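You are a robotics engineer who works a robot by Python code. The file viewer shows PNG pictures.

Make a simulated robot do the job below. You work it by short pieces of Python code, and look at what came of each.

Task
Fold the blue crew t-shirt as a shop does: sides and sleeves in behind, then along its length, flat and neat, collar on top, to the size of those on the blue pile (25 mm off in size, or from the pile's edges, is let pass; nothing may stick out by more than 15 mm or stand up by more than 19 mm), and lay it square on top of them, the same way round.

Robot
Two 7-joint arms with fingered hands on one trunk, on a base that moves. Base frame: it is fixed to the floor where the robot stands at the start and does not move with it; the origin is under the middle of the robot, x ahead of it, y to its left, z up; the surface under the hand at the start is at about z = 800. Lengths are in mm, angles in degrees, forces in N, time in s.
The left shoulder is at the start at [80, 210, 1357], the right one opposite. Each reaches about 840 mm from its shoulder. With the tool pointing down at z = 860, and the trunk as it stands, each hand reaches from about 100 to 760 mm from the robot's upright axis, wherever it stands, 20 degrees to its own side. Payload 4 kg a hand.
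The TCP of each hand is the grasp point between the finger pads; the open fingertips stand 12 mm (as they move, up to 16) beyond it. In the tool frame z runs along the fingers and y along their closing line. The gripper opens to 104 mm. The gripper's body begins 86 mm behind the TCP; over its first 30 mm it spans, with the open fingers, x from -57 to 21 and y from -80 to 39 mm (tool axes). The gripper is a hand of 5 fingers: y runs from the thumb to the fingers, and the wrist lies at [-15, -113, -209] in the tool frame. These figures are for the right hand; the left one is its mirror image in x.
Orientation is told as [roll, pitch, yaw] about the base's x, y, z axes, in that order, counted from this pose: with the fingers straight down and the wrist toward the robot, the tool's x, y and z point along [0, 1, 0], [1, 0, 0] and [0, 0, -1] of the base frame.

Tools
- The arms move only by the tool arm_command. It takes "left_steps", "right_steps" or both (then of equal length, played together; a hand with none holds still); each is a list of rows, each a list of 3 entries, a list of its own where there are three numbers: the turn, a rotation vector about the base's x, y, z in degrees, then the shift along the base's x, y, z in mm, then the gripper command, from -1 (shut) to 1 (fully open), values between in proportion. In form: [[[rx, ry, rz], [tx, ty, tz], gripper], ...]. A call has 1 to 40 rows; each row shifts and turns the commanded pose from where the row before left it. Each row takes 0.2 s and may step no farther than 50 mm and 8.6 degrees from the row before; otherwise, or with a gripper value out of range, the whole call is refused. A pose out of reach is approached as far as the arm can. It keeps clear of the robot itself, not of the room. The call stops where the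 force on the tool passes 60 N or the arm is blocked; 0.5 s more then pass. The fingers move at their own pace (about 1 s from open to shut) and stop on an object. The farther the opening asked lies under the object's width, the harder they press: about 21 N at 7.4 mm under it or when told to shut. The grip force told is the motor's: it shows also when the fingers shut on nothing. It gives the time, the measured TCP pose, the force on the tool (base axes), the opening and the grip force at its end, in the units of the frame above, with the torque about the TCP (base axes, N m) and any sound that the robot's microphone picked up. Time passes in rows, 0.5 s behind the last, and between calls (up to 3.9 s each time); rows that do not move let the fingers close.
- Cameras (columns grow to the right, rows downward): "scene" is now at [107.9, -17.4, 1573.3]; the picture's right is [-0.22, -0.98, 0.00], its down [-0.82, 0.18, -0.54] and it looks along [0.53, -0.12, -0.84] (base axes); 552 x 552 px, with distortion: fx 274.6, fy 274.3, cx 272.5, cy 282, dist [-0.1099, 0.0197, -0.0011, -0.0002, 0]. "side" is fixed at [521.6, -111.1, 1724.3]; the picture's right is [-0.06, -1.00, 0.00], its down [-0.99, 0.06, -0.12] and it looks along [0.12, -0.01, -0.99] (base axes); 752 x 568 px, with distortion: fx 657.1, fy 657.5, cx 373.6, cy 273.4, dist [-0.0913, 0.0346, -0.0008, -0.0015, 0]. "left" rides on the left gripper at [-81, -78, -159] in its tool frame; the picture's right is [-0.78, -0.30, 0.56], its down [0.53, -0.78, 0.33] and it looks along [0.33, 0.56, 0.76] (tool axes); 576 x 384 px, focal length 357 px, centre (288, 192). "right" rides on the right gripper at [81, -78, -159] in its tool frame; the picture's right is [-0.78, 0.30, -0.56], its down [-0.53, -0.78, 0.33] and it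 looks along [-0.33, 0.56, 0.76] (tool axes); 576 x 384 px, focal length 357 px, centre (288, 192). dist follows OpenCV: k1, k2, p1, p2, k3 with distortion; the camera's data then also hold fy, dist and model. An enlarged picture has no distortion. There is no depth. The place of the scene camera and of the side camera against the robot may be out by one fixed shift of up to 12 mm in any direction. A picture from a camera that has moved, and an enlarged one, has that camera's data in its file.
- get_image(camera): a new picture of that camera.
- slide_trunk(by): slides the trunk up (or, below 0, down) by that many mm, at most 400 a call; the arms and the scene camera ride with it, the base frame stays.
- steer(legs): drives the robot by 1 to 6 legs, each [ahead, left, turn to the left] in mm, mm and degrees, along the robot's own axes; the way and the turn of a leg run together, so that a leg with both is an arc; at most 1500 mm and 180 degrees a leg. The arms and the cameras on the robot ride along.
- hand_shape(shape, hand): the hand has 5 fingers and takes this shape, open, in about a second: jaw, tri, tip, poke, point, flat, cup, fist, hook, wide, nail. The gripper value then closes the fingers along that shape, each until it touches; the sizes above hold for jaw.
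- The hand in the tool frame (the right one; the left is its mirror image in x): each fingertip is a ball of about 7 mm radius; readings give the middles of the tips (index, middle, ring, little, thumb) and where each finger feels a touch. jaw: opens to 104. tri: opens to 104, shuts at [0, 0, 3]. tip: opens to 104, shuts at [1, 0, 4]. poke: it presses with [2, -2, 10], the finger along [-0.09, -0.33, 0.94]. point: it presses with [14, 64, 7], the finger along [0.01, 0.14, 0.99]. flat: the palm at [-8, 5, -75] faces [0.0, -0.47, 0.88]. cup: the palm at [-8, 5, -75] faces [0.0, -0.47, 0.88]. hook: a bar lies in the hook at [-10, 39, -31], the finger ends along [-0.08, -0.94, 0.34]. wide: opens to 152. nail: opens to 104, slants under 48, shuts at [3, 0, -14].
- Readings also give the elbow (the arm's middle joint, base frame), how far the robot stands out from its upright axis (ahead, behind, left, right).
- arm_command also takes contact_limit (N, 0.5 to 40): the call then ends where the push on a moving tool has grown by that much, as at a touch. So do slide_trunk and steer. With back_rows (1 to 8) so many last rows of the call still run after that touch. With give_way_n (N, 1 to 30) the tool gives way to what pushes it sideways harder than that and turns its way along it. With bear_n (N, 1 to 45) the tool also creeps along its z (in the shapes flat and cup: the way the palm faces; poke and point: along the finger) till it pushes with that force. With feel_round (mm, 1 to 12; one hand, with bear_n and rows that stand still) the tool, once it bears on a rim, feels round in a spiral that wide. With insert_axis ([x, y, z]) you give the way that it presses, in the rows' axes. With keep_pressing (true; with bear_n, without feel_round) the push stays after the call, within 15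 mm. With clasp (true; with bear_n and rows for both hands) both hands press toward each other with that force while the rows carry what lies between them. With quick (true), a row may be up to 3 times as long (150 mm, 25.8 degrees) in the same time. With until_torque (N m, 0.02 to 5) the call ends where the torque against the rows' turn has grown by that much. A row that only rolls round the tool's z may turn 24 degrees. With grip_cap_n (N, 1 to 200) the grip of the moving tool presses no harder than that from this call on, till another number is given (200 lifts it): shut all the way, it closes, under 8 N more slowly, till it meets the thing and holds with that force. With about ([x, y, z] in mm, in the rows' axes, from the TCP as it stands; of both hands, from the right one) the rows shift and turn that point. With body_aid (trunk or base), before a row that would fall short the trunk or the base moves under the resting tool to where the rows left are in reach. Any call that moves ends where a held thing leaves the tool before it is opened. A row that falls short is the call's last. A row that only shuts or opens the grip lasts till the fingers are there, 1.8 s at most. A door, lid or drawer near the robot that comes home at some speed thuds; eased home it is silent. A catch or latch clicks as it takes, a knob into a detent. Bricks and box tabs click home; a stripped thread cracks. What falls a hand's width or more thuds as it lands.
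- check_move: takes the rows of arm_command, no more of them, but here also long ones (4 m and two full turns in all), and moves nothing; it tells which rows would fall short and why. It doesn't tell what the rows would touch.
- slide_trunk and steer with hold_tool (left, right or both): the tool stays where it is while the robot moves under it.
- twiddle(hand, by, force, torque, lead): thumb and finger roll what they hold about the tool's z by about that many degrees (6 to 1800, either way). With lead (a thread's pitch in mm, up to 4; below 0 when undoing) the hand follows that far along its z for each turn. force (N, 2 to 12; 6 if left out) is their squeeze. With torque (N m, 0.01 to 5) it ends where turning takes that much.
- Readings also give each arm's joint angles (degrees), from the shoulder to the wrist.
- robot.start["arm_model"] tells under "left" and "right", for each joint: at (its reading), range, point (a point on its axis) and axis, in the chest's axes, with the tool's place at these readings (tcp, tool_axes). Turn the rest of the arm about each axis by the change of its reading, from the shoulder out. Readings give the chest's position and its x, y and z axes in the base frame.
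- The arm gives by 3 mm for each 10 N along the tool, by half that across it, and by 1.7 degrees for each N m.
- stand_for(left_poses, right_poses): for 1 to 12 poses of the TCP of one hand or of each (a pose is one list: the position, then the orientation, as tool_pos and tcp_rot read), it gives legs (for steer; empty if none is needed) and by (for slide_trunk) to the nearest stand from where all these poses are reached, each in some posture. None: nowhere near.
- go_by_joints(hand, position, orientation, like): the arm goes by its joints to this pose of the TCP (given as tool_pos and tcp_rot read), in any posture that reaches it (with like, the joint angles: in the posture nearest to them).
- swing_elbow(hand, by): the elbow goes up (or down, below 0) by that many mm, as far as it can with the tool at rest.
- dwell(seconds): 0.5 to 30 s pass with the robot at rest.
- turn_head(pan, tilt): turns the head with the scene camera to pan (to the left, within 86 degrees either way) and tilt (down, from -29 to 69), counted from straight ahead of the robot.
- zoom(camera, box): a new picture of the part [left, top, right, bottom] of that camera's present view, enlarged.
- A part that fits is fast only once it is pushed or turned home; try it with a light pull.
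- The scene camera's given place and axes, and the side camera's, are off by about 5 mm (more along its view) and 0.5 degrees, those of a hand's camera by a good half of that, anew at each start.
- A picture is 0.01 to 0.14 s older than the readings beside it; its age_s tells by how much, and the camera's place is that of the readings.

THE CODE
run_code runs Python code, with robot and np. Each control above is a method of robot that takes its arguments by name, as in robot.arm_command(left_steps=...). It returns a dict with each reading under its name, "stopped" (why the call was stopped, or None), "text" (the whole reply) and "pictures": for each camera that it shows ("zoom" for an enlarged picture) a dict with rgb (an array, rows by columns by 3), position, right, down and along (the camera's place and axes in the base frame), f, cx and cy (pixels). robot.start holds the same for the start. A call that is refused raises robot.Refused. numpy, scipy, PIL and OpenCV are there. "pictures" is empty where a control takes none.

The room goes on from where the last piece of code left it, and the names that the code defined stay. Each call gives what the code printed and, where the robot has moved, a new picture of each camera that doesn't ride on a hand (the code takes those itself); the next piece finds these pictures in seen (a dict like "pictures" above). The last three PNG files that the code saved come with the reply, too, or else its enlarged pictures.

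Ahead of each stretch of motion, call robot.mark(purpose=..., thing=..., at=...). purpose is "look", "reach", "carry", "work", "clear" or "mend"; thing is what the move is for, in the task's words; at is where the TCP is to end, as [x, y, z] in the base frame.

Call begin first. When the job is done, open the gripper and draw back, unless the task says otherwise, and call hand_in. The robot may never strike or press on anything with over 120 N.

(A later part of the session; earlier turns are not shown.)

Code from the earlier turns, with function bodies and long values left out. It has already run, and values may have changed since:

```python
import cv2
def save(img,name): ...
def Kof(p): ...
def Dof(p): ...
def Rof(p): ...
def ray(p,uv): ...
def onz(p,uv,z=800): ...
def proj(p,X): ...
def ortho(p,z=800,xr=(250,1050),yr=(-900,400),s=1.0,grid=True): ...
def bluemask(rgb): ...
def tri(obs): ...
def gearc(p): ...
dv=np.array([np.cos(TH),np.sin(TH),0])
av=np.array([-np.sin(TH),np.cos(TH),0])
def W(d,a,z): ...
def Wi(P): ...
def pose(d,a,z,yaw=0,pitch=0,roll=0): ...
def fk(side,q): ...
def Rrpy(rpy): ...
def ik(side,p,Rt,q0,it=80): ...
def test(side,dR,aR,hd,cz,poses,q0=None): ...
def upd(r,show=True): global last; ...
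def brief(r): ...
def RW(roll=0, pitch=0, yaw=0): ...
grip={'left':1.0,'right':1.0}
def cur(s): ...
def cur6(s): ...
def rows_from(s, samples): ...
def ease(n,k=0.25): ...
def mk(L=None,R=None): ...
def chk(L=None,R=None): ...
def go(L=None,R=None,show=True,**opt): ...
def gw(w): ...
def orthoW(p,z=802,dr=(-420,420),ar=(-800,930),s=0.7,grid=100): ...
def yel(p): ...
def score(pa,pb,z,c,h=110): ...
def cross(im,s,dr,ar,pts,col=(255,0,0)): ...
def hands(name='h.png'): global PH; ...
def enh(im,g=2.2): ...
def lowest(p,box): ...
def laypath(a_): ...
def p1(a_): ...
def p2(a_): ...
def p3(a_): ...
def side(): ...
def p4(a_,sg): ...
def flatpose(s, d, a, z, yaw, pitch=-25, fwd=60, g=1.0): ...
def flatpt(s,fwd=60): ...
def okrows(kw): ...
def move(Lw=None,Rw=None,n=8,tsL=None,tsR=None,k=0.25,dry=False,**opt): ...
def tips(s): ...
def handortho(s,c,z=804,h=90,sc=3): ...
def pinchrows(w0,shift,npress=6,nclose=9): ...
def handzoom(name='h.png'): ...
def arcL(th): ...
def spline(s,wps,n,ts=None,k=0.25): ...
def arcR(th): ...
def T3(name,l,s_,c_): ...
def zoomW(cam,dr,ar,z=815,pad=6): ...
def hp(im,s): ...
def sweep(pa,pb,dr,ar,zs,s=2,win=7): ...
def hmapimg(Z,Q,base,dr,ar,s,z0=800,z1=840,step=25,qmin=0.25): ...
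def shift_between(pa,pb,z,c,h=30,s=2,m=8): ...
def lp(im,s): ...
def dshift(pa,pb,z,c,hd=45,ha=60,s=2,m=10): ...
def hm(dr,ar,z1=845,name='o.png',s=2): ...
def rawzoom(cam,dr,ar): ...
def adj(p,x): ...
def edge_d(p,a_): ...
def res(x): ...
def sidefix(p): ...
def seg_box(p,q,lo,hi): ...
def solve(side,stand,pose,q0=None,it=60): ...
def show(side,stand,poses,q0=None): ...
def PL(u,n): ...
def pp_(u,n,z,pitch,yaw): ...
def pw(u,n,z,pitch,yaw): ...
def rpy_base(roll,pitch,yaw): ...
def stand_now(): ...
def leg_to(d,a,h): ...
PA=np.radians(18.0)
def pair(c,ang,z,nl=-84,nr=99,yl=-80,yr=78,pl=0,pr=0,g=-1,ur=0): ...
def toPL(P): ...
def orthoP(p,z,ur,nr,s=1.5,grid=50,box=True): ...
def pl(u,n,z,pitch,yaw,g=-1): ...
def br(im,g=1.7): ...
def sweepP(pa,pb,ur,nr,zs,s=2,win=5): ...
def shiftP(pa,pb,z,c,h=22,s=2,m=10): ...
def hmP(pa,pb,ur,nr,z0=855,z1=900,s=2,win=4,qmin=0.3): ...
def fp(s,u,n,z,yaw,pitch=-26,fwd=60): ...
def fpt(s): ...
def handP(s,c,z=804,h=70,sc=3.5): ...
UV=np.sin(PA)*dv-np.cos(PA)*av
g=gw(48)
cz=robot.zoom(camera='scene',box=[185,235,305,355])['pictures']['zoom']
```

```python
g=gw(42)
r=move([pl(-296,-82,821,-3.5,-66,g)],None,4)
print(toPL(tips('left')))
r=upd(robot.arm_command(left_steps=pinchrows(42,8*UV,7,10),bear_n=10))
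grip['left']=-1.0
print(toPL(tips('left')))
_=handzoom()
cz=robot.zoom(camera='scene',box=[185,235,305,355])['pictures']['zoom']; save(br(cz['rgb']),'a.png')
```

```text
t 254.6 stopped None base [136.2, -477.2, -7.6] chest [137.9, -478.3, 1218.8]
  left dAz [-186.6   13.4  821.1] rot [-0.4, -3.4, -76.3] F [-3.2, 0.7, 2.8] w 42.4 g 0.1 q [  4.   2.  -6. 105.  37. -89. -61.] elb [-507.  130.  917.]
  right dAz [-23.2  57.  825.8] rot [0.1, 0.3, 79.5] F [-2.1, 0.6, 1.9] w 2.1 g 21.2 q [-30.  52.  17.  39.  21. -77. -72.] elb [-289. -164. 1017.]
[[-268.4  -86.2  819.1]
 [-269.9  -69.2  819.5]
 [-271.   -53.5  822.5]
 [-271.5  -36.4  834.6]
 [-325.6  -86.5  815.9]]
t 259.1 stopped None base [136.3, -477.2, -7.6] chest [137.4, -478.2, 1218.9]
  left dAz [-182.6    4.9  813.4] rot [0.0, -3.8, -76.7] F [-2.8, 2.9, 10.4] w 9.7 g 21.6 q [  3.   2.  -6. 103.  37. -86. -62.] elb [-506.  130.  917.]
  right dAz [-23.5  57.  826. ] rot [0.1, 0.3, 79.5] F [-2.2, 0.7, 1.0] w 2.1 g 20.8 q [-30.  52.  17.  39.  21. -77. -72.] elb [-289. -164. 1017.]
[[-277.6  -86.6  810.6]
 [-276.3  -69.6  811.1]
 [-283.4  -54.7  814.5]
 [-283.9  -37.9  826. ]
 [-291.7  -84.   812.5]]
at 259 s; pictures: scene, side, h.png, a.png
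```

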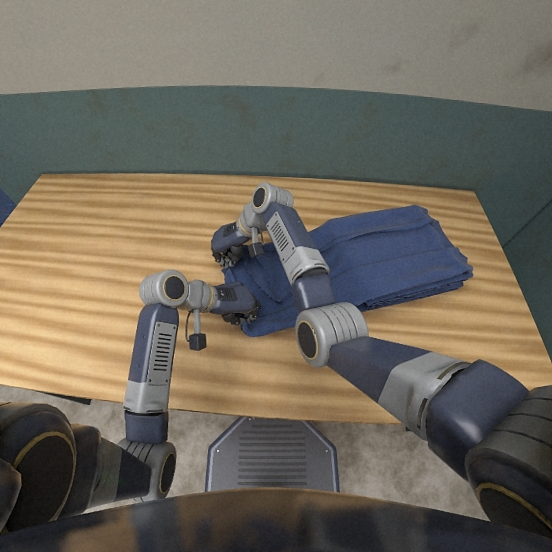

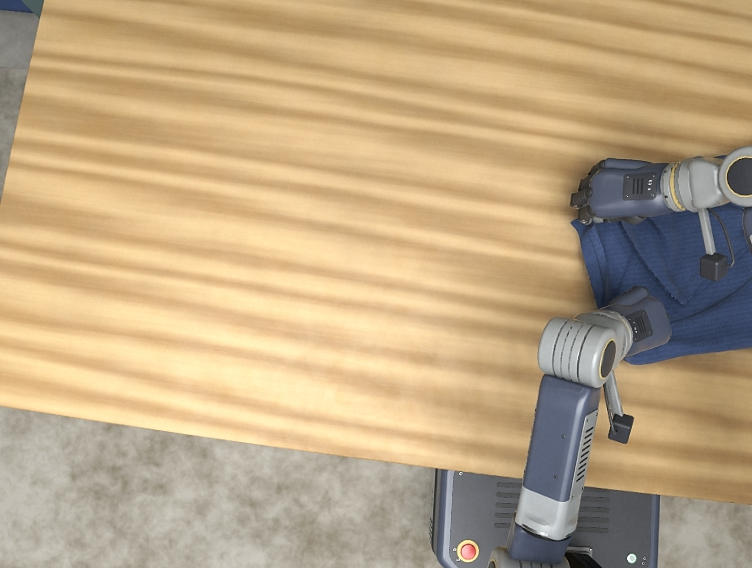

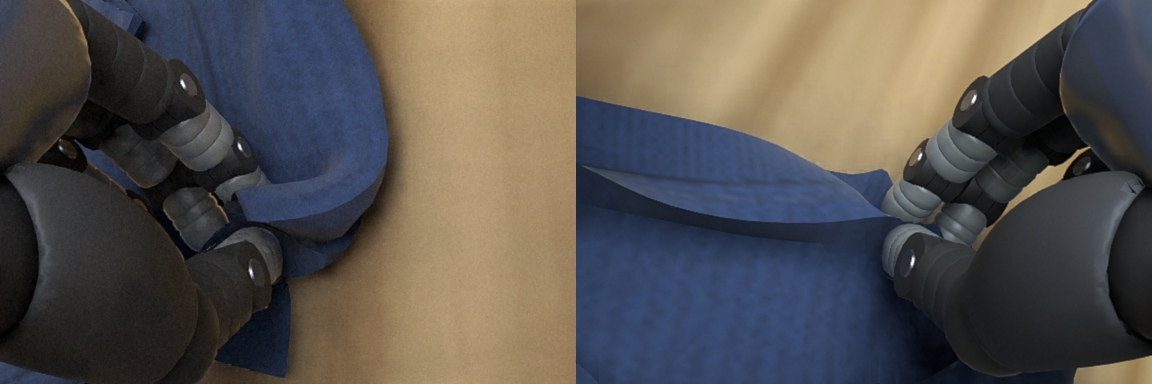

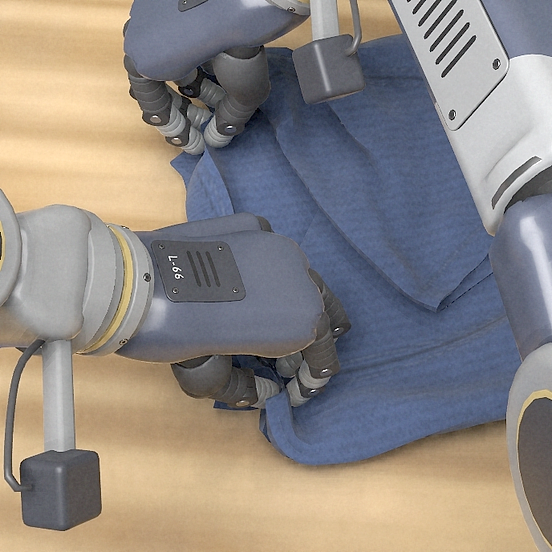

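```python
robot.mark(purpose='work',thing='blue crew t-shirt, fold the collar half over onto the pile',at=W(*PL(285,86),888).tolist())
Lw=[pl(-283,-82,850,-2,-66),pl(-262,-83,920,0,-65),pl(-228,-83,990,0,-63)]
Rw=[pl(-287,86,856,0,90),pl(-268,86,922,-2,90),pl(-234,86,992,-5,90)]
r=move(Lw,Rw,12,tsL=[0,1,2.8,4.8],tsR=[0,1,2.8,4.8])
_=handzoom()
cz=robot.zoom(camera='scene',box=[180,150,420,390])['pictures']['zoom']; save(br(cz['rgb']),'a.png')
```

```text
t 262.0 stopped None base [136.2, -477.2, -7.6] chest [138.3, -478.6, 1218.8]
  left dAz [-165.5  -52.   985.6] rot [-0.2, 0.3, -73.7] F [-3.4, 0.6, 0.7] w 4.2 g 21.3 q [  -8.   30.  -11.  112.   34. -110.  -26.] elb [-363.  121.  948.]
  right dAz [ -6.3   5.5 991.9] rot [0.2, -4.7, 79.1] F [-1.8, -0.8, 0.8] w 1.9 g 20.5 q [ -24.   60.   18.   57.   25. -101.  -66.] elb [-255. -170. 1050.]
at 263 s; pictures: scene, side, h.png, a.png
```

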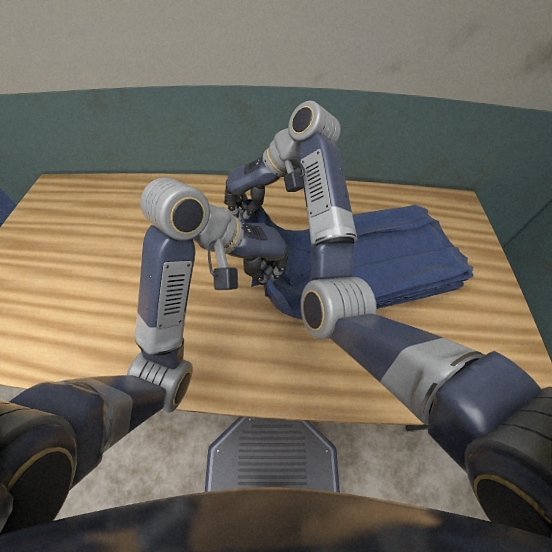

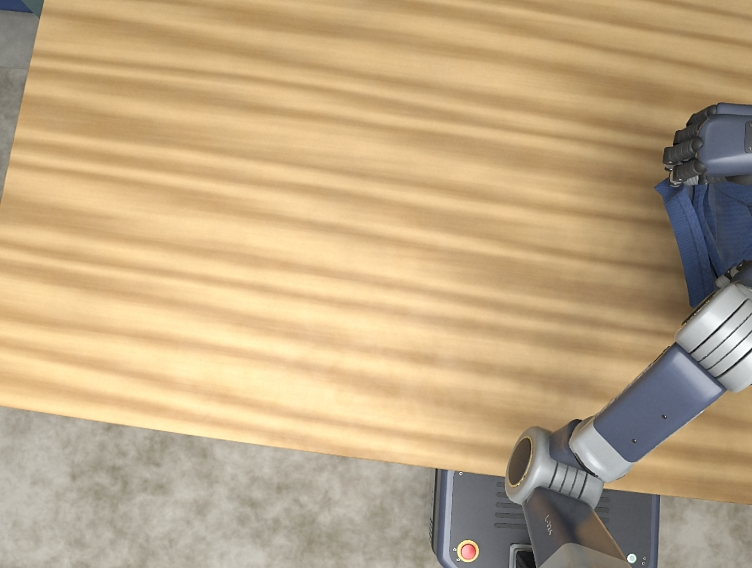

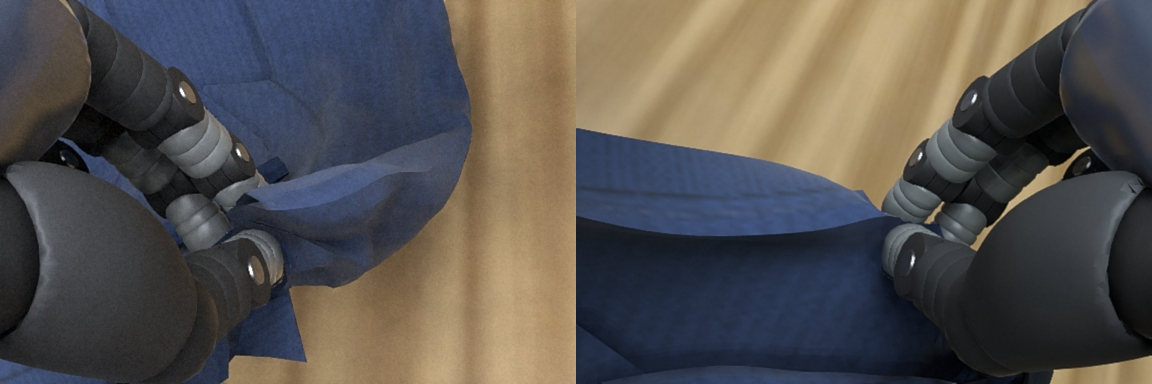

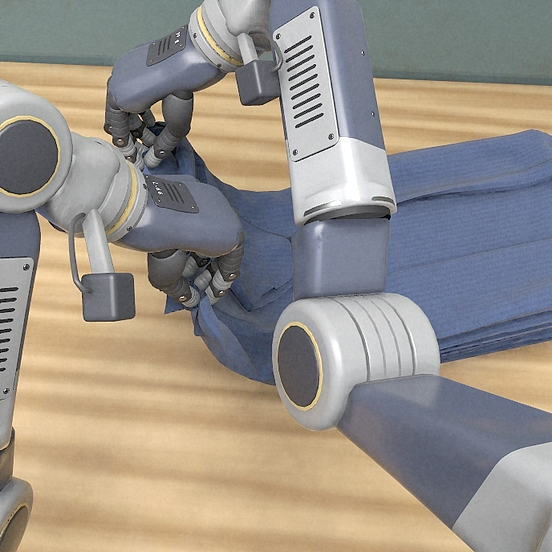

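```python
Lw=[pl(-190,-83,1045,-3,-61),pl(-140,-83,1092,-6,-58)]
Rw=[pl(-195,86,1047,-8,90),pl(-143,86,1096,-12,90)]
r=move(Lw,Rw,8,tsL=[0,1,2],tsR=[0,1,2])
if r and not r['stopped']:
    s0=stand_now(); D=300*np.array([np.sin(PA),-np.cos(PA)])
    lg=leg_to(s0[0]+D[0]+3,s0[1]+D[1],s0[2]); print(lg)
    r=upd(robot.steer(legs=[lg])); print(stand_now())
print(toPL(cur6('left')[None,:3]),toPL(cur6('right')[None,:3]))
hands()
cz=robot.zoom(camera='scene',box=[170,110,430,370])['pictures']['zoom']; save(br(cz['rgb']),'a.png')
```

```text
t 265.0 stopped None base [136.2, -477.2, -7.6] chest [138.4, -478.9, 1218.9]
  left dAz [-138.9 -136.  1092.3] rot [0.0, -5.9, -68.8] F [-2.3, 1.6, 2.2] w 4.2 g 21.3 q [ -19.   51.  -12.  104.   32. -111.   -8.] elb [-284.   71. 1013.]
  right dAz [  21.5  -80.5 1095.3] rot [-0.1, -12.1, 79.5] F [-1.4, -0.3, 0.7] w 1.9 g 21.1 q [ -14.   71.   24.   55.   29. -114.  -68.] elb [-209. -202. 1104.]
[80.13544795738748, -290.0750602353531, 0.0]
t 267.2 stopped None base [179.5, -779.0, -7.6] chest [181.9, -781.7, 1218.9]
  left dAz [ -40.1 -424.9 1092. ] rot [0.1, -5.7, -68.8] F [-2.7, 1.0, 1.4] w 4.2 g 20.9 q [ -19.   51.  -12.  104.   32. -111.   -8.] elb [-186. -215. 1013.]
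  right dAz [ 120.2 -369.5 1095.4] rot [0.0, -12.5, 79.5] F [-1.3, -0.2, 0.4] w 1.7 g 21.1 q [ -14.   71.   24.   55.   29. -114.  -68.] elb [-111. -489. 1104.]
[-466.4 -372.6    3.1]
[[ 165.6  -79.1 1092. ]] [[ 162.4   90.4 1095.4]]
at 268 s; pictures: scene, side, h.png, a.png
```

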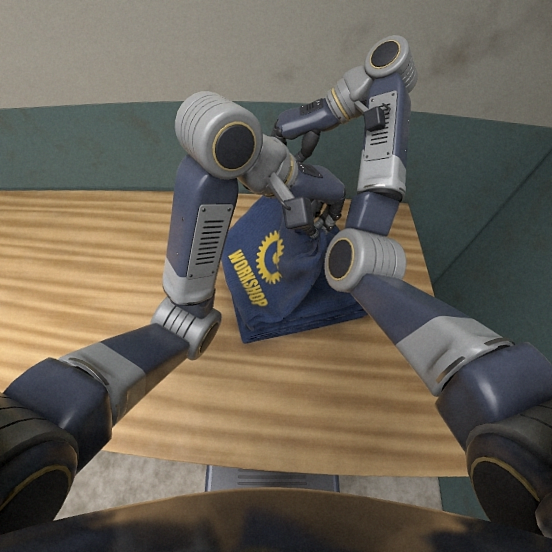

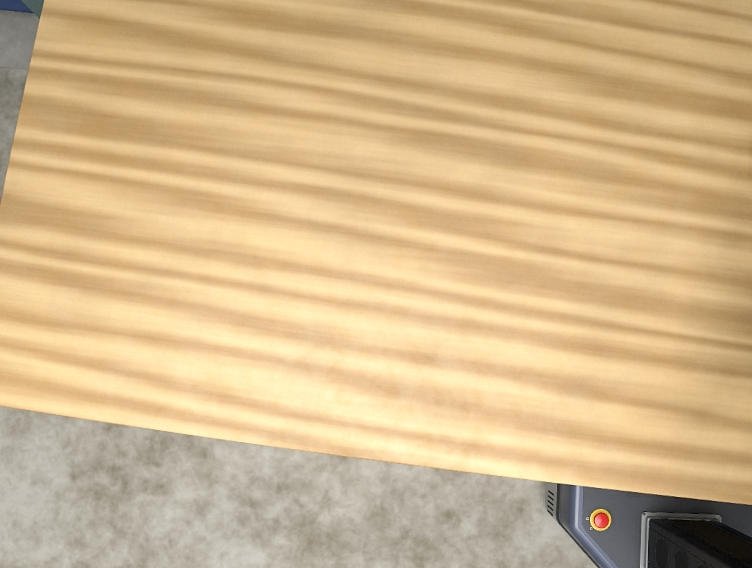

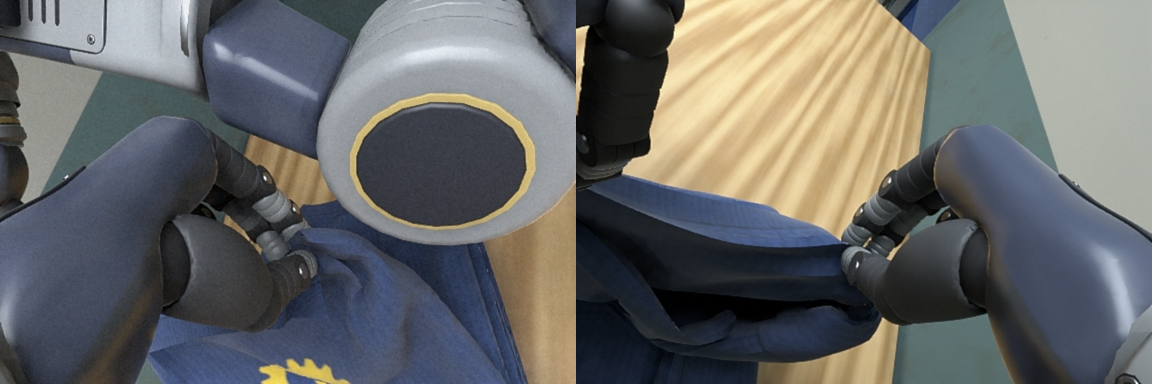

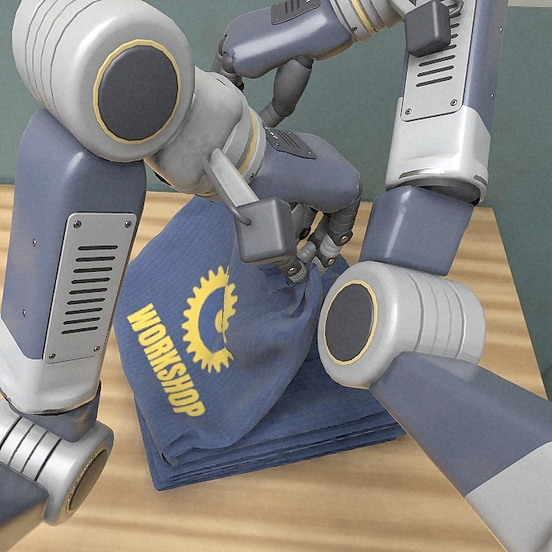

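```python
Lw=[pl(190,-83,1035,0,-57),pl(226,-84,965,10,-56),pl(255,-84,918,18,-56)]
Rw=[pl(193,88,1038,-16,88),pl(233,87,967,-22,87),pl(264,87,918,-27,86)]
r=move(Lw,Rw,13,tsL=[0,1,2.3,3.3],tsR=[0,1,2.3,3.3])
hands()
cz=robot.zoom(camera='scene',box=[205,175,405,375])['pictures']['zoom']; save(br(cz['rgb']),'a.png')
save(br(np.hstack([orthoP(cz,872,(-80,400),(-200,200),1.5),orthoP(PH['right'],872,(-80,400),(-200,200),1.5)])),'o.png')
```

```text
t 271.9 stopped None base [179.5, -778.8, -7.6] chest [181.5, -778.5, 1219.0]
  left dAz [ -17.6 -508.6  918.6] rot [0.0, 17.6, -66.9] F [-1.0, 0.7, 2.2] w 4.2 g 20.5 q [-31.  51. -22.  66.  20. -94.  -6.] elb [-199. -255. 1014.]
  right dAz [ 147.6 -464.1  918.3] rot [0.2, -27.0, 75.0] F [-1.6, -1.0, 1.0] w 1.7 g 20.6 q [   2.   56.   31.   38.   38. -102.  -96.] elb [-136. -561. 1036.]
at 272 s; pictures: scene, side, h.png, a.png, o.png
```

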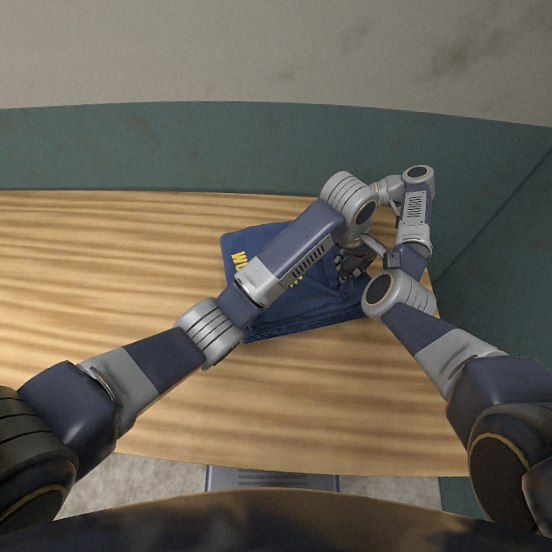

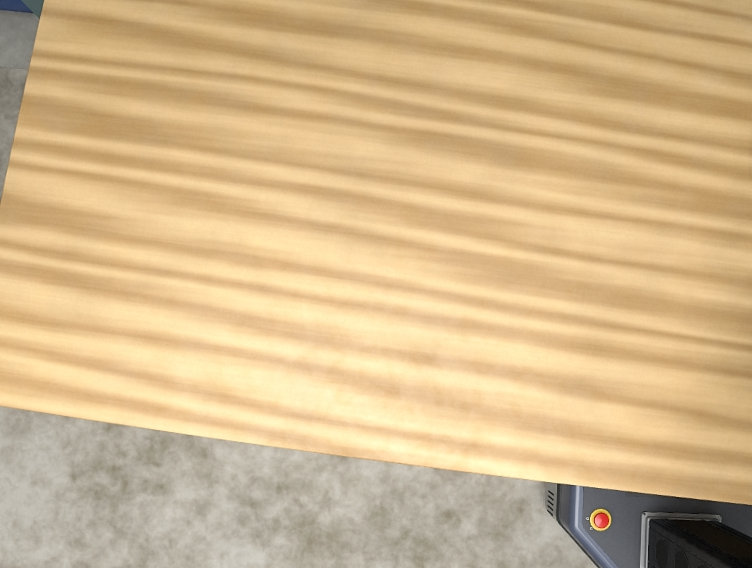

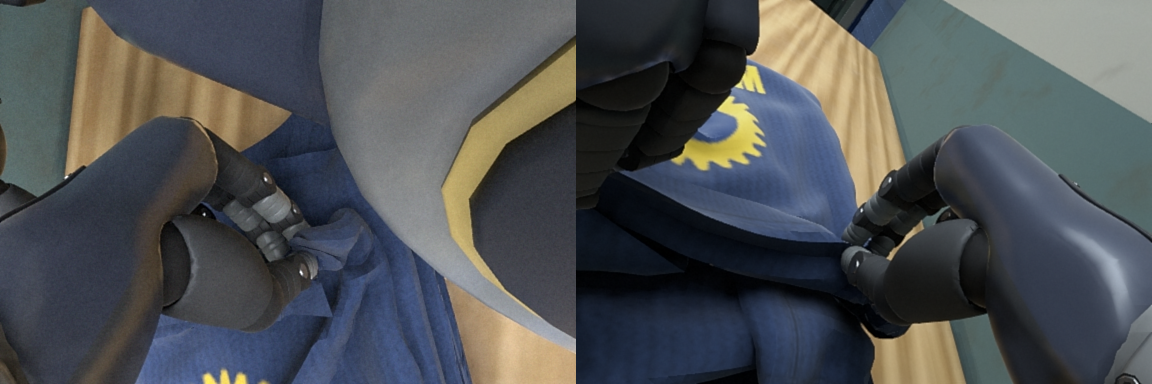

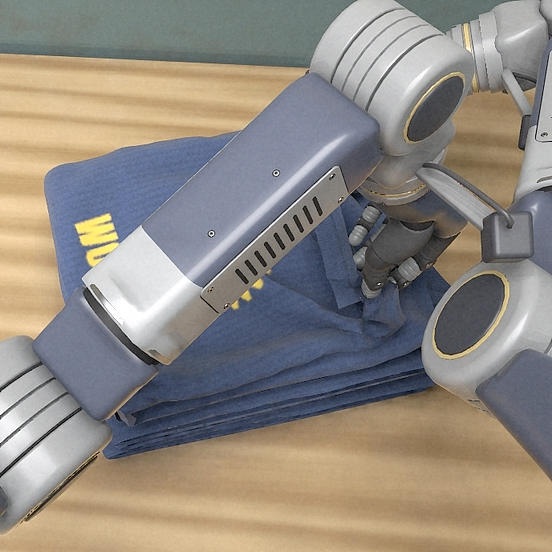

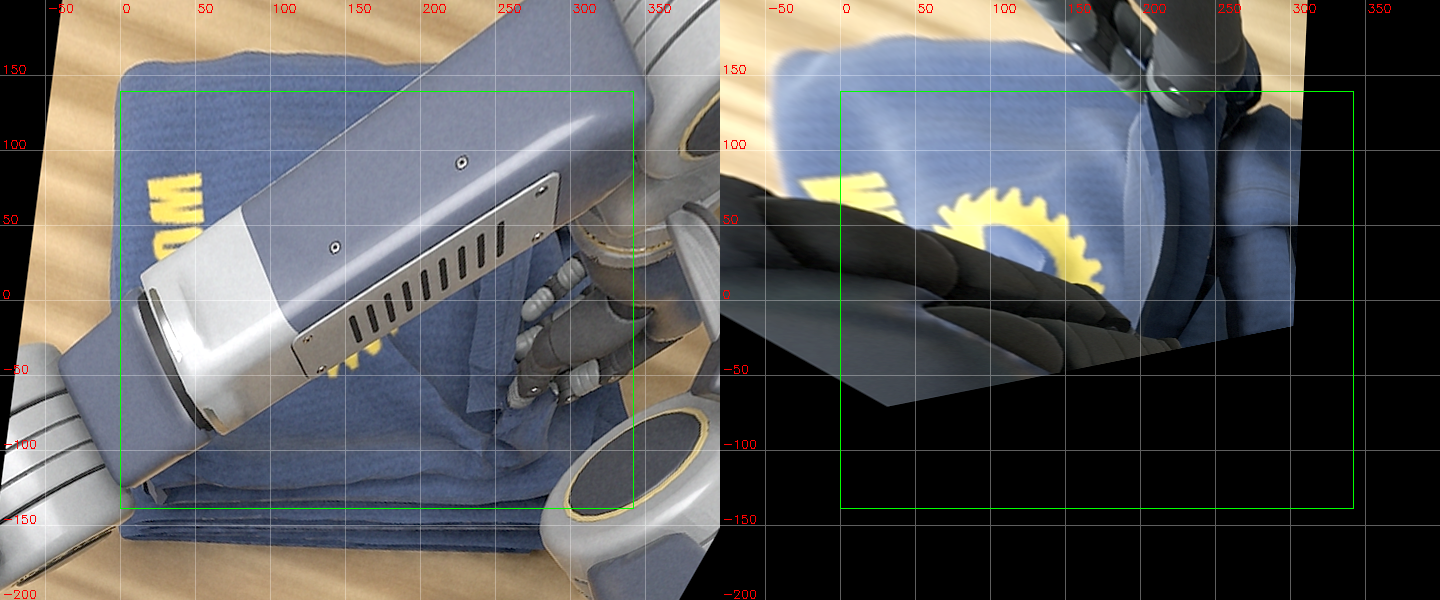

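```python
r=move([pl(264,-86,903,21,-56),pl(268,-86,893,23,-56)],[pl(273,87,903,-29,86),pl(277,87,892,-30,85)],5,tsL=[0,1,1.7],tsR=[0,1,1.7])
robot.mark(purpose='work',thing='blue crew t-shirt, comb the collar out flat',at=W(*PL(365,87),915).tolist())
g=gw(24)
du=[0,1,5,14,27,42,57,71,83,90,92]; dz=[0,0,0,0,0,-1,-1,0,6,18,32]
pL=[23,21,18,14,10,6,3,1,0,0,0]; pR=[-30,-28,-23,-17,-11,-7,-5,-4,-4,-4,-4]; gs=[gw(12)]+[g]*10
Ls=np.array([pl(268+du[i],-86,894+dz[i],pL[i],-56+i*0.6,gs[i]) for i in range(11)])
Rs=np.array([pl(277+du[i],87,894+dz[i],pR[i],85-i*0.9,gs[i]) for i in range(11)])
t=robot.check_move(**mk(Ls,Rs))['text']; print(t[:600])
if t.startswith('every'): r=go(Ls,Rs)
hands()
```

```text
t 273.4 stopped None base [179.5, -778.8, -7.6] chest [181.2, -778.5, 1219.0]
  left dAz [ -15.  -523.8  893.7] rot [0.0, 23.0, -66.5] F [-2.3, -0.4, 5.1] w 4.2 g 21.5 q [-35.  55. -22.  54.  20. -92.  -5.] elb [-193. -274. 1031.]
  right dAz [ 151.9 -480.1  892.3] rot [0.0, -29.8, 74.6] F [-0.8, -1.3, 2.2] w 1.7 g 21.1 q [   7.   57.   32.   29.   39.  -99. -103.] elb [-134. -580. 1040.]
every row is in reach
left fingertips at the last pose, as now bent (base frame): [[607.0, -1115.0, 921.0], [621.0, -1107.0, 921.0], [631.0, -1093.0, 925.0], [645.0, -1087.0, 937.0], [602.0, -1099.0, 924.0]]
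right fingertips at the last pose, as now bent (base frame): [[780.0, -1077.0, 922.0], [793.0, -1087.0, 922.0], [806.0, -1099.0, 926.0], [819.0, -1104.0, 938.0], [778.0, -1090.0, 925.0]]
t 276.7 stopped None base [179.5, -778.8, -7.6] chest [181.6, -778.7, 1218.9]
  left dAz [  12.9 -612.4  925. ] rot [-0.2, 0.2, -61.0] F [-2.0, 2.0, 1.3] w 23.5 g 0.0 q [-39.  53. -21.  58.  15. -71.   4.] elb [-208. -285. 1023.]
  right dAz [ 181.  -566.9  925.6] rot [-0.2, -4.2, 65.2] F [-1.5, -0.4, -0.3] w 26.0 g 0.1 q [  9.  63.  21.  36.  23. -98. -88.] elb [-116. -596. 1066.]
at 277 s; pictures: scene, side, h.png
```

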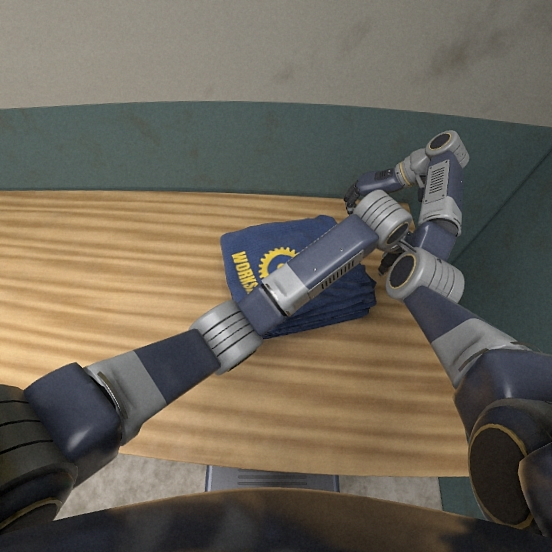

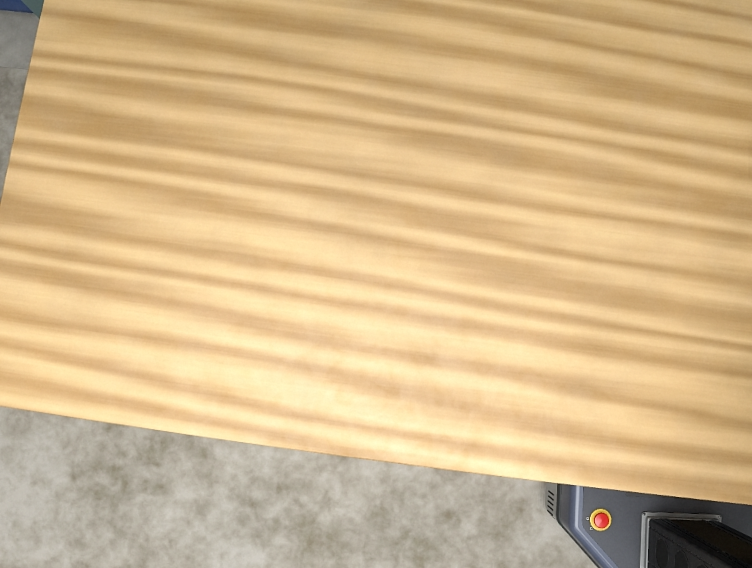

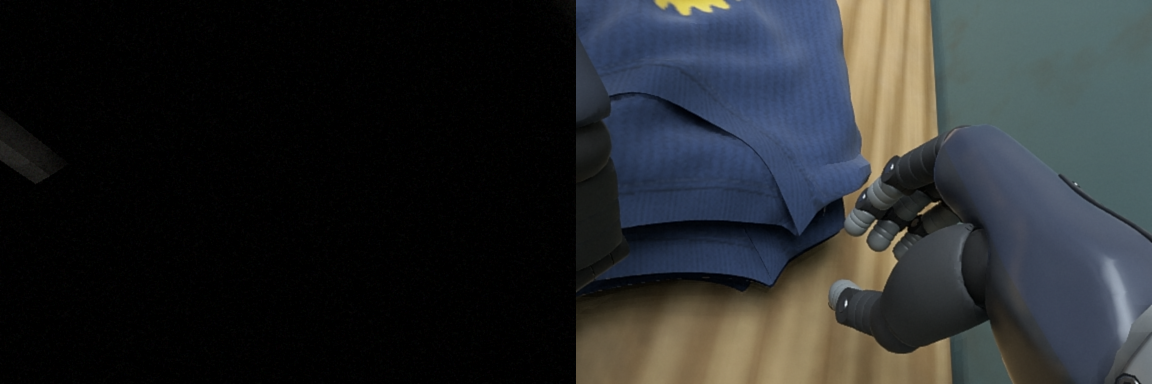

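```python
robot.mark(purpose='clear',thing='blue crew t-shirt on the pile',at=W(*PL(-90,-90),950).tolist())
r=move([pl(280,-84,945,0,-50,gw(30)),pl(100,-85,960,0,-50,gw(60)),pl(-90,-70,950,0,-48,1)],None,16)
hands()
cz=robot.zoom(camera='scene',box=[205,175,395,365])['pictures']['zoom']
save(cv2.resize(br(cz['rgb']),None,fx=1.7,fy=1.7,interpolation=cv2.INTER_CUBIC),'a.png')
save(br(np.hstack([orthoP(cz,880,(-80,400),(-200,200),1.5),orthoP(PH['right'],880,(-80,400),(-200,200),1.5)])),'o.png')
```

```text
t 280.4 stopped None base [179.5, -778.8, -7.6] chest [181.3, -777.8, 1219.1]
  left dAz [-110.4 -178.4  950.3] rot [0.4, 0.0, -58.5] F [-2.4, 0.0, 0.7] w 94.9 g 0.1 q [  19.   13.   -4.  126.   38. -115.  -42.] elb [-354. -139.  921.]
  right dAz [ 180.9 -566.2  925.9] rot [-0.2, -4.2, 65.2] F [-1.1, -0.4, 0.5] w 26.0 g 0.0 q [  9.  63.  21.  36.  23. -98. -88.] elb [-116. -596. 1067.]
at 282 s; pictures: scene, side, h.png, a.png, o.png
```

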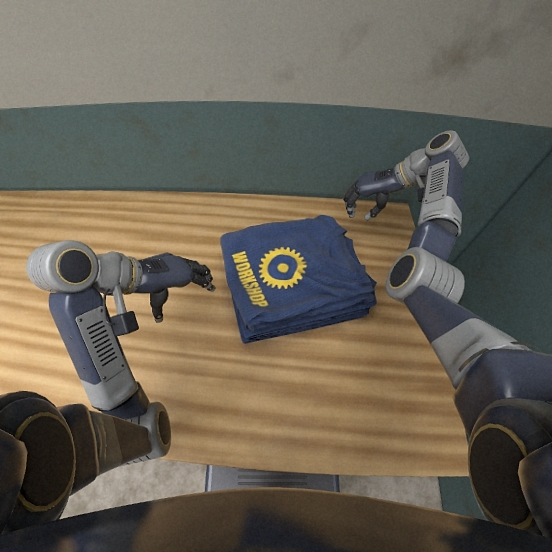

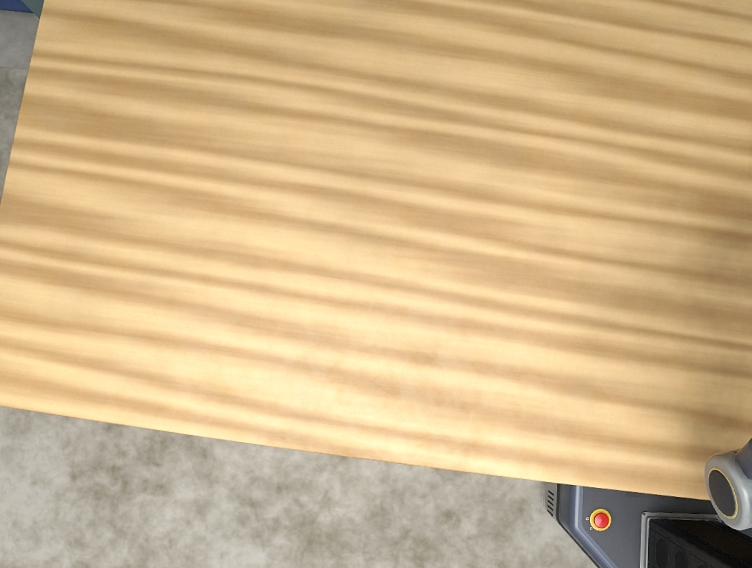

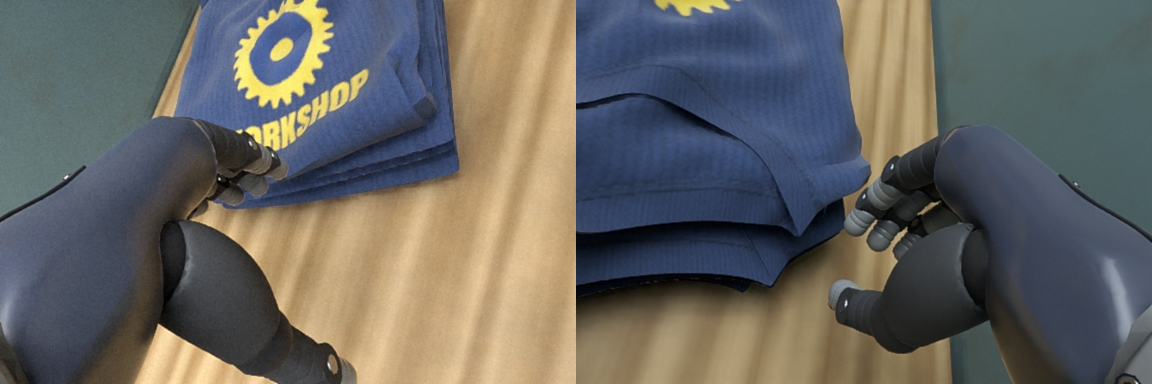

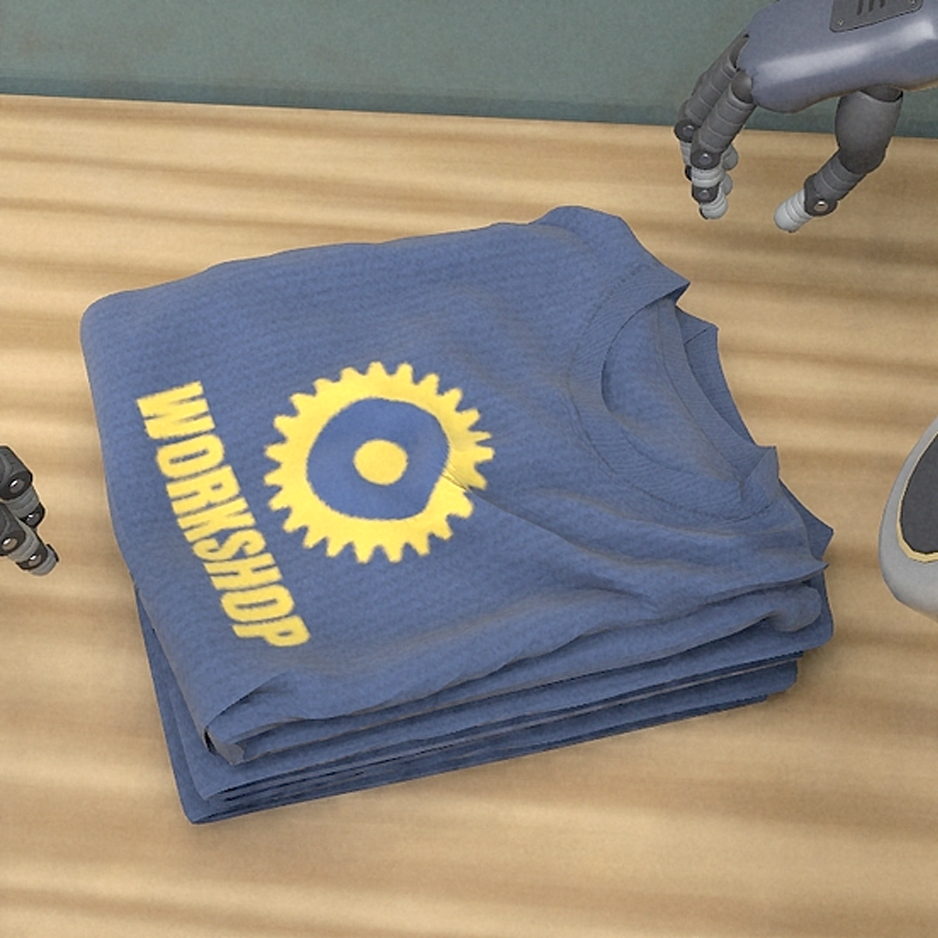

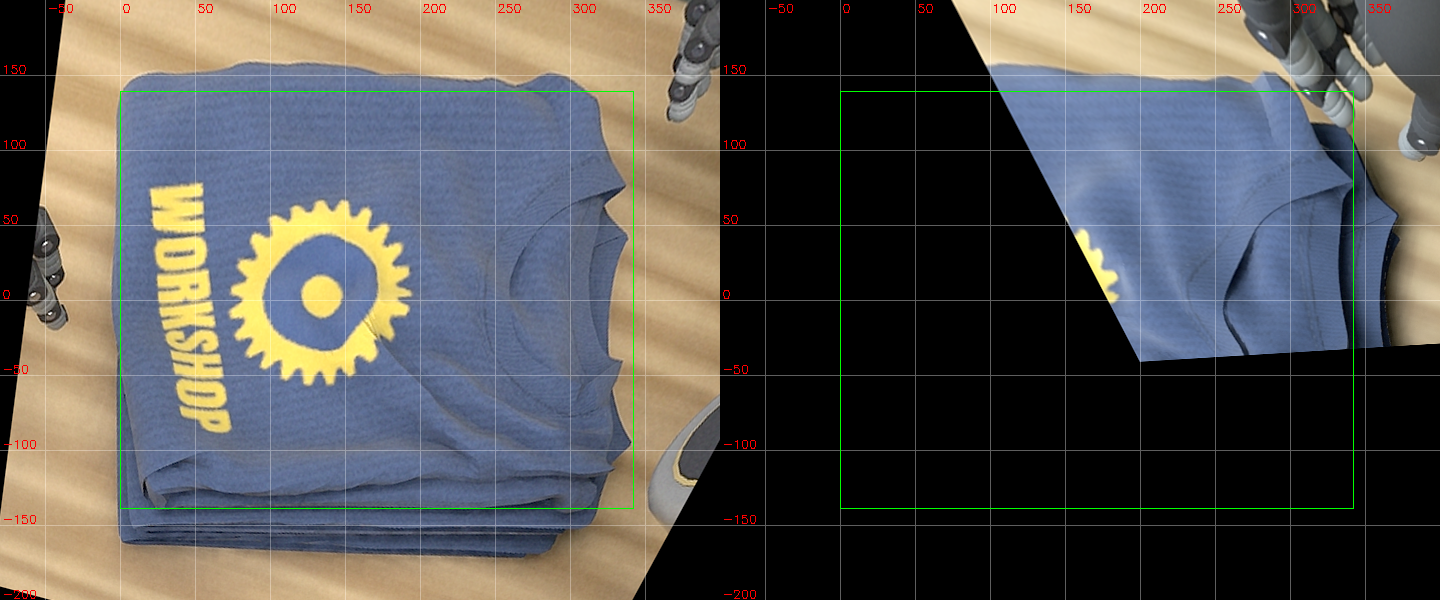

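```python
import inspect
zs=robot.zoom(camera='scene',box=[205,175,395,365])['pictures']['zoom']
zr=robot.zoom(camera='right',box=[0,0,576,384])['pictures']['zoom']
zl=robot.zoom(camera='left',box=[0,0,576,384])['pictures']['zoom']
from PIL import Image
Image.fromarray(zs['rgb']).save('a.png');Image.fromarray(zr['rgb']).save('b.png');Image.fromarray(zl['rgb']).save('c.png')
print(cur6('left'),cur6('right'))
```

```text
[-110.4 -178.4  950.3    0.4    0.   -47.8] [ 180.9 -566.2  925.9   -0.2   -4.2   75.9]
at 285 s; pictures: a.png, b.png, c.png
```

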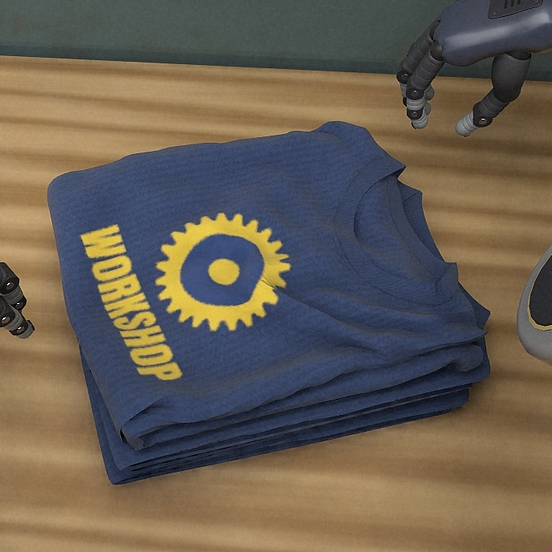

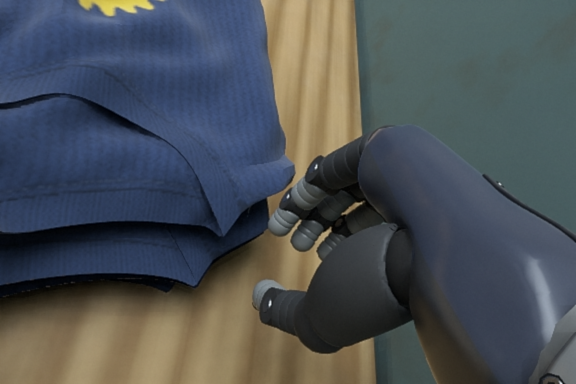

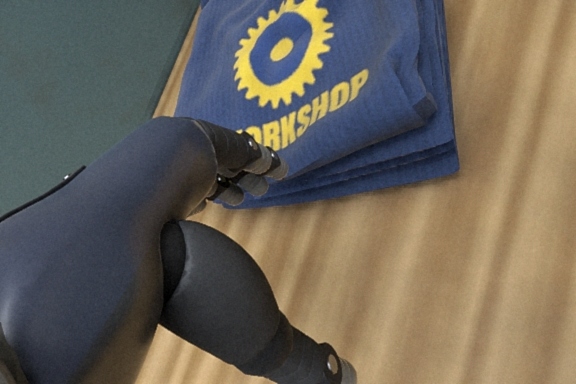

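```python
ur=(-40,400); nr=(-180,180)
h1=hmP(zs,zr,ur,nr,855,905)
h2=hmP(zs,zl,ur,nr,855,905)
Image.fromarray(h1).save('a.png'); Image.fromarray(h2).save('b.png')
z2=robot.zoom(camera='scene',box=[300,230,390,320])['pictures']['zoom']
z3=robot.zoom(camera='scene',box=[210,270,300,360])['pictures']['zoom']
Image.fromarray(np.hstack([br(z2['rgb']),br(z3['rgb'])])).save('c.png')
```

```text
at 288 s; pictures: a.png, b.png, c.png
```

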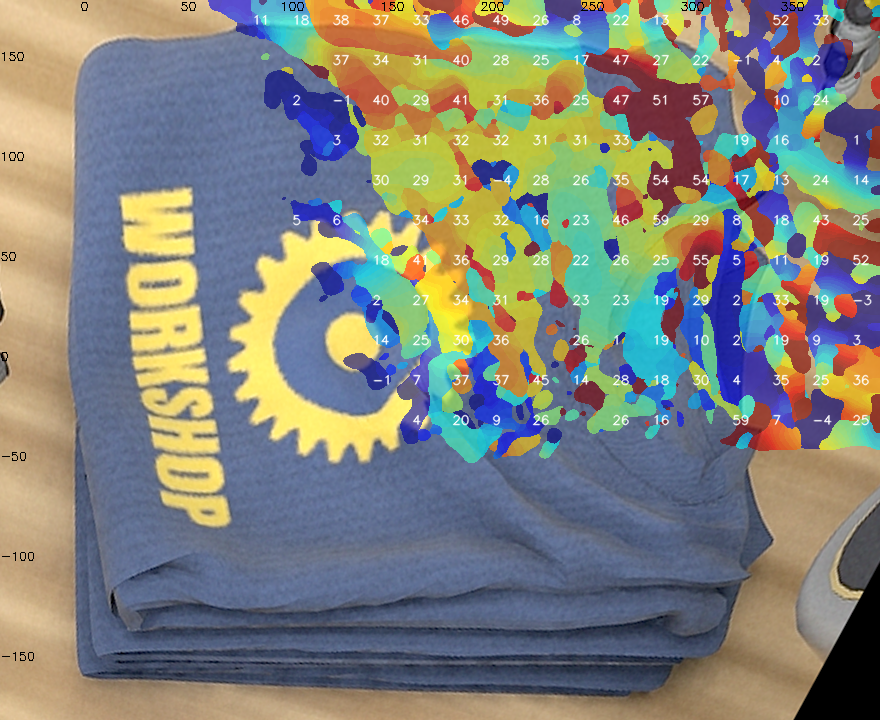

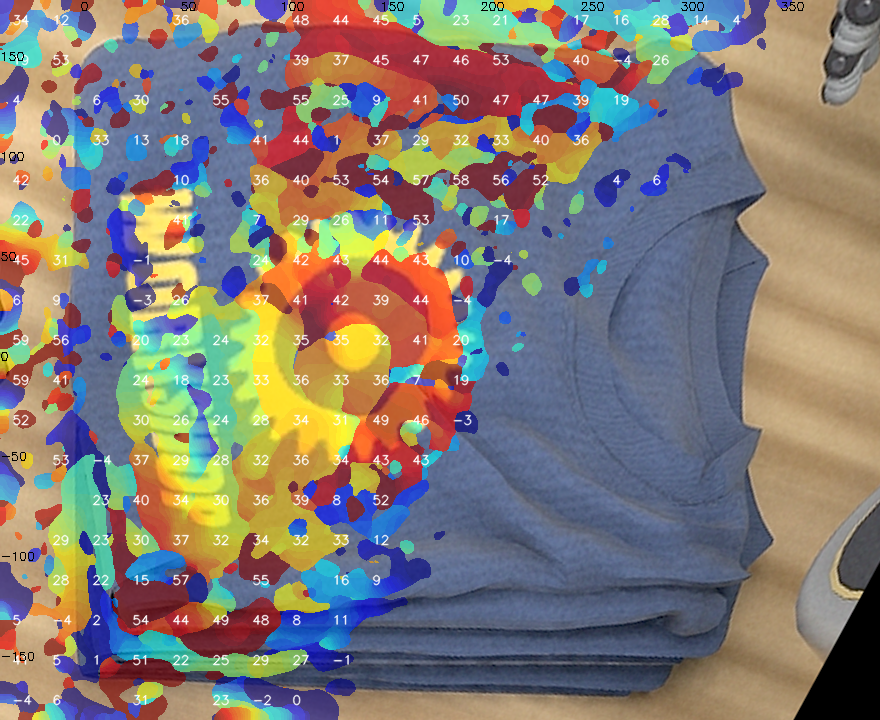

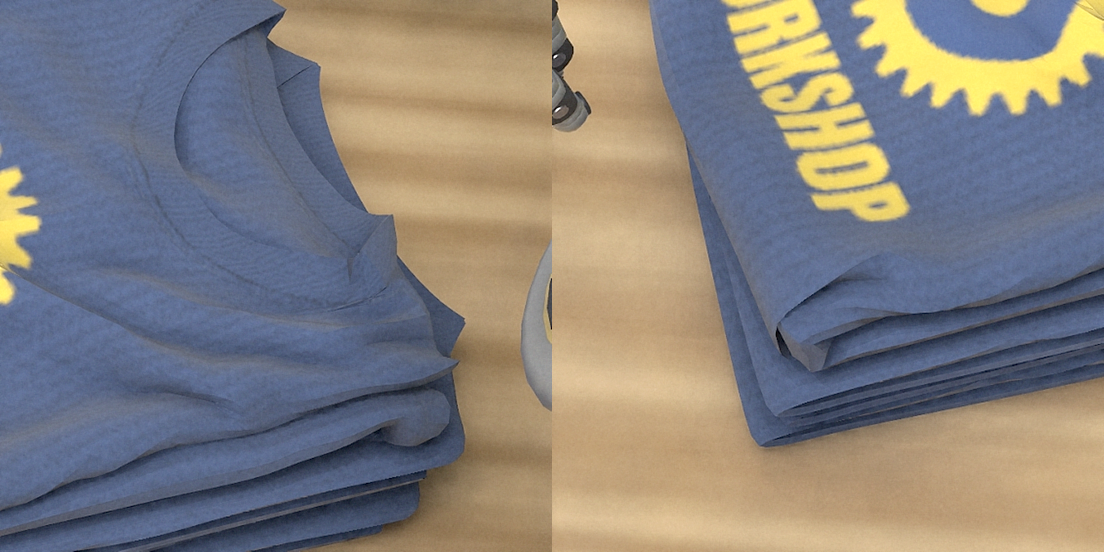

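```python
za=robot.zoom(camera='scene',box=[300,205,360,265])['pictures']['zoom']
zb=robot.zoom(camera='right',box=[170,120,330,280])['pictures']['zoom']
Image.fromarray(br(za['rgb'])).save('a.png');Image.fromarray(br(zb['rgb'])).save('b.png')
zc=robot.zoom(camera='left',box=[330,30,480,180])['pictures']['zoom']
Image.fromarray(br(zc['rgb'])).save('c.png')
print(zb['rgb'].shape,zc['rgb'].shape)
print(toPL(np.array(Wi(zs['position']))),toPL(np.array(Wi(zr['position']))),toPL(np.array(Wi(zl['position']))))
```

```text
(384, 576, 3) (384, 576, 3)
[[  10.8 -362.8 1432.6]] [[ 401.4  -28.5 1078.9]] [[-129.1 -177.3 1108.8]]
at 291 s; pictures: a.png, b.png, c.png
```

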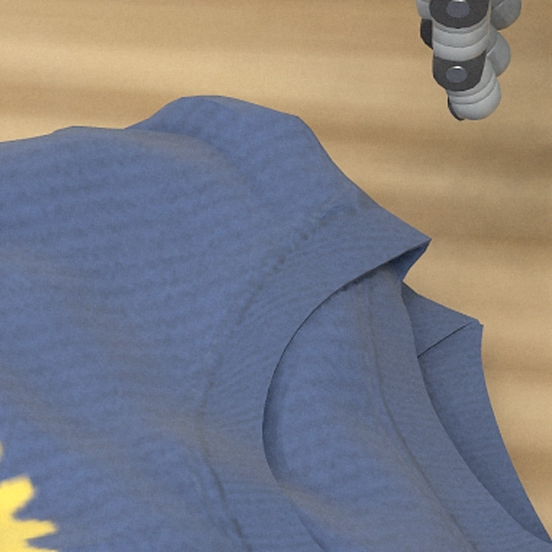

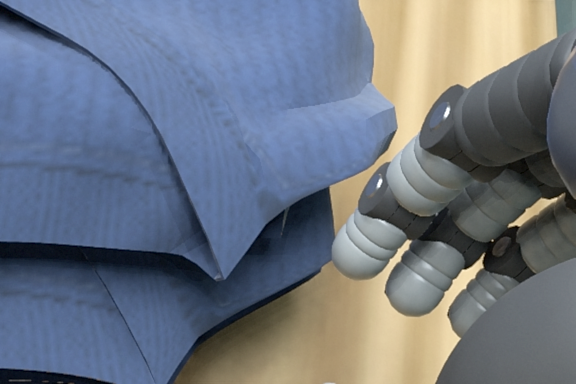

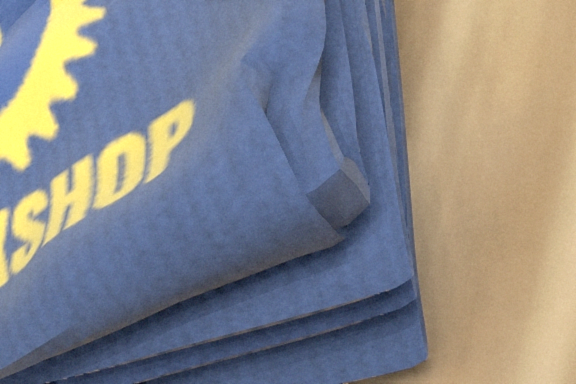

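```python
def T(obs):
    X=tri(obs); e=[np.round(np.linalg.norm(proj(p,X[None])[0]-np.array(uv)),1) for p,uv in obs]
    return np.round(toPL(np.array(Wi(X)))[0],1),e
print('far neck',T([(za,(431,238)),(zb,(221,278))]))
print('pile far neck',T([(za,(483,323)),(zr,(197,288))]))
print('far shoulder',T([(za,(190,96)),(zb,(372,84))]),T([(za,(215,96)),(zb,(395,108))]))
print('pile near fold corner',T([(z3,(781-552,415)),(zc,(415,277))]))
print('bottom corner',T([(z3,(764-552,445)),(zc,(427,360))]))
print('our near fold corner',T([(z3,(779-552,325)),(zc,(307,195))]),T([(z3,(817-552,372)),(zc,(370,203))]),T([(z3,(830-552,343)),(zc,(340,170))]))
print('P letter',T([(z3,(907-552,212)),(zc,(192,100))]))
```

```text
far neck (array([340.5,  80.8, 875.1]), [np.float64(1.3), np.float64(1.7)])
pile far neck (array([366.4,  76.9, 833.9]), [np.float64(4.1), np.float64(2.0)])
far shoulder (array([281.6, 136.9, 892.3]), [np.float64(6.1), np.float64(5.5)]) (array([290.4, 140.3, 891.7]), [np.float64(5.5), np.float64(5.3)])
pile near fold corner (array([  10.4, -143.3,  853.4]), [np.float64(3.5), np.float64(4.6)])
bottom corner (array([   1.5, -138.3,  813.8]), [np.float64(3.2), np.float64(4.1)])
our near fold corner (array([  17. , -127.2,  897.8]), [np.float64(0.7), np.float64(0.8)]) (array([  26.5, -137.4,  871.9]), [np.float64(2.0), np.float64(2.6)]) (array([  33. , -132.4,  882.3]), [np.float64(2.5), np.float64(3.2)])
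P letter (array([ 71.8, -91.8, 887.1]), [np.float64(3.2), np.float64(3.7)])
at 291 s; pictures: none, as the robot has not moved
```

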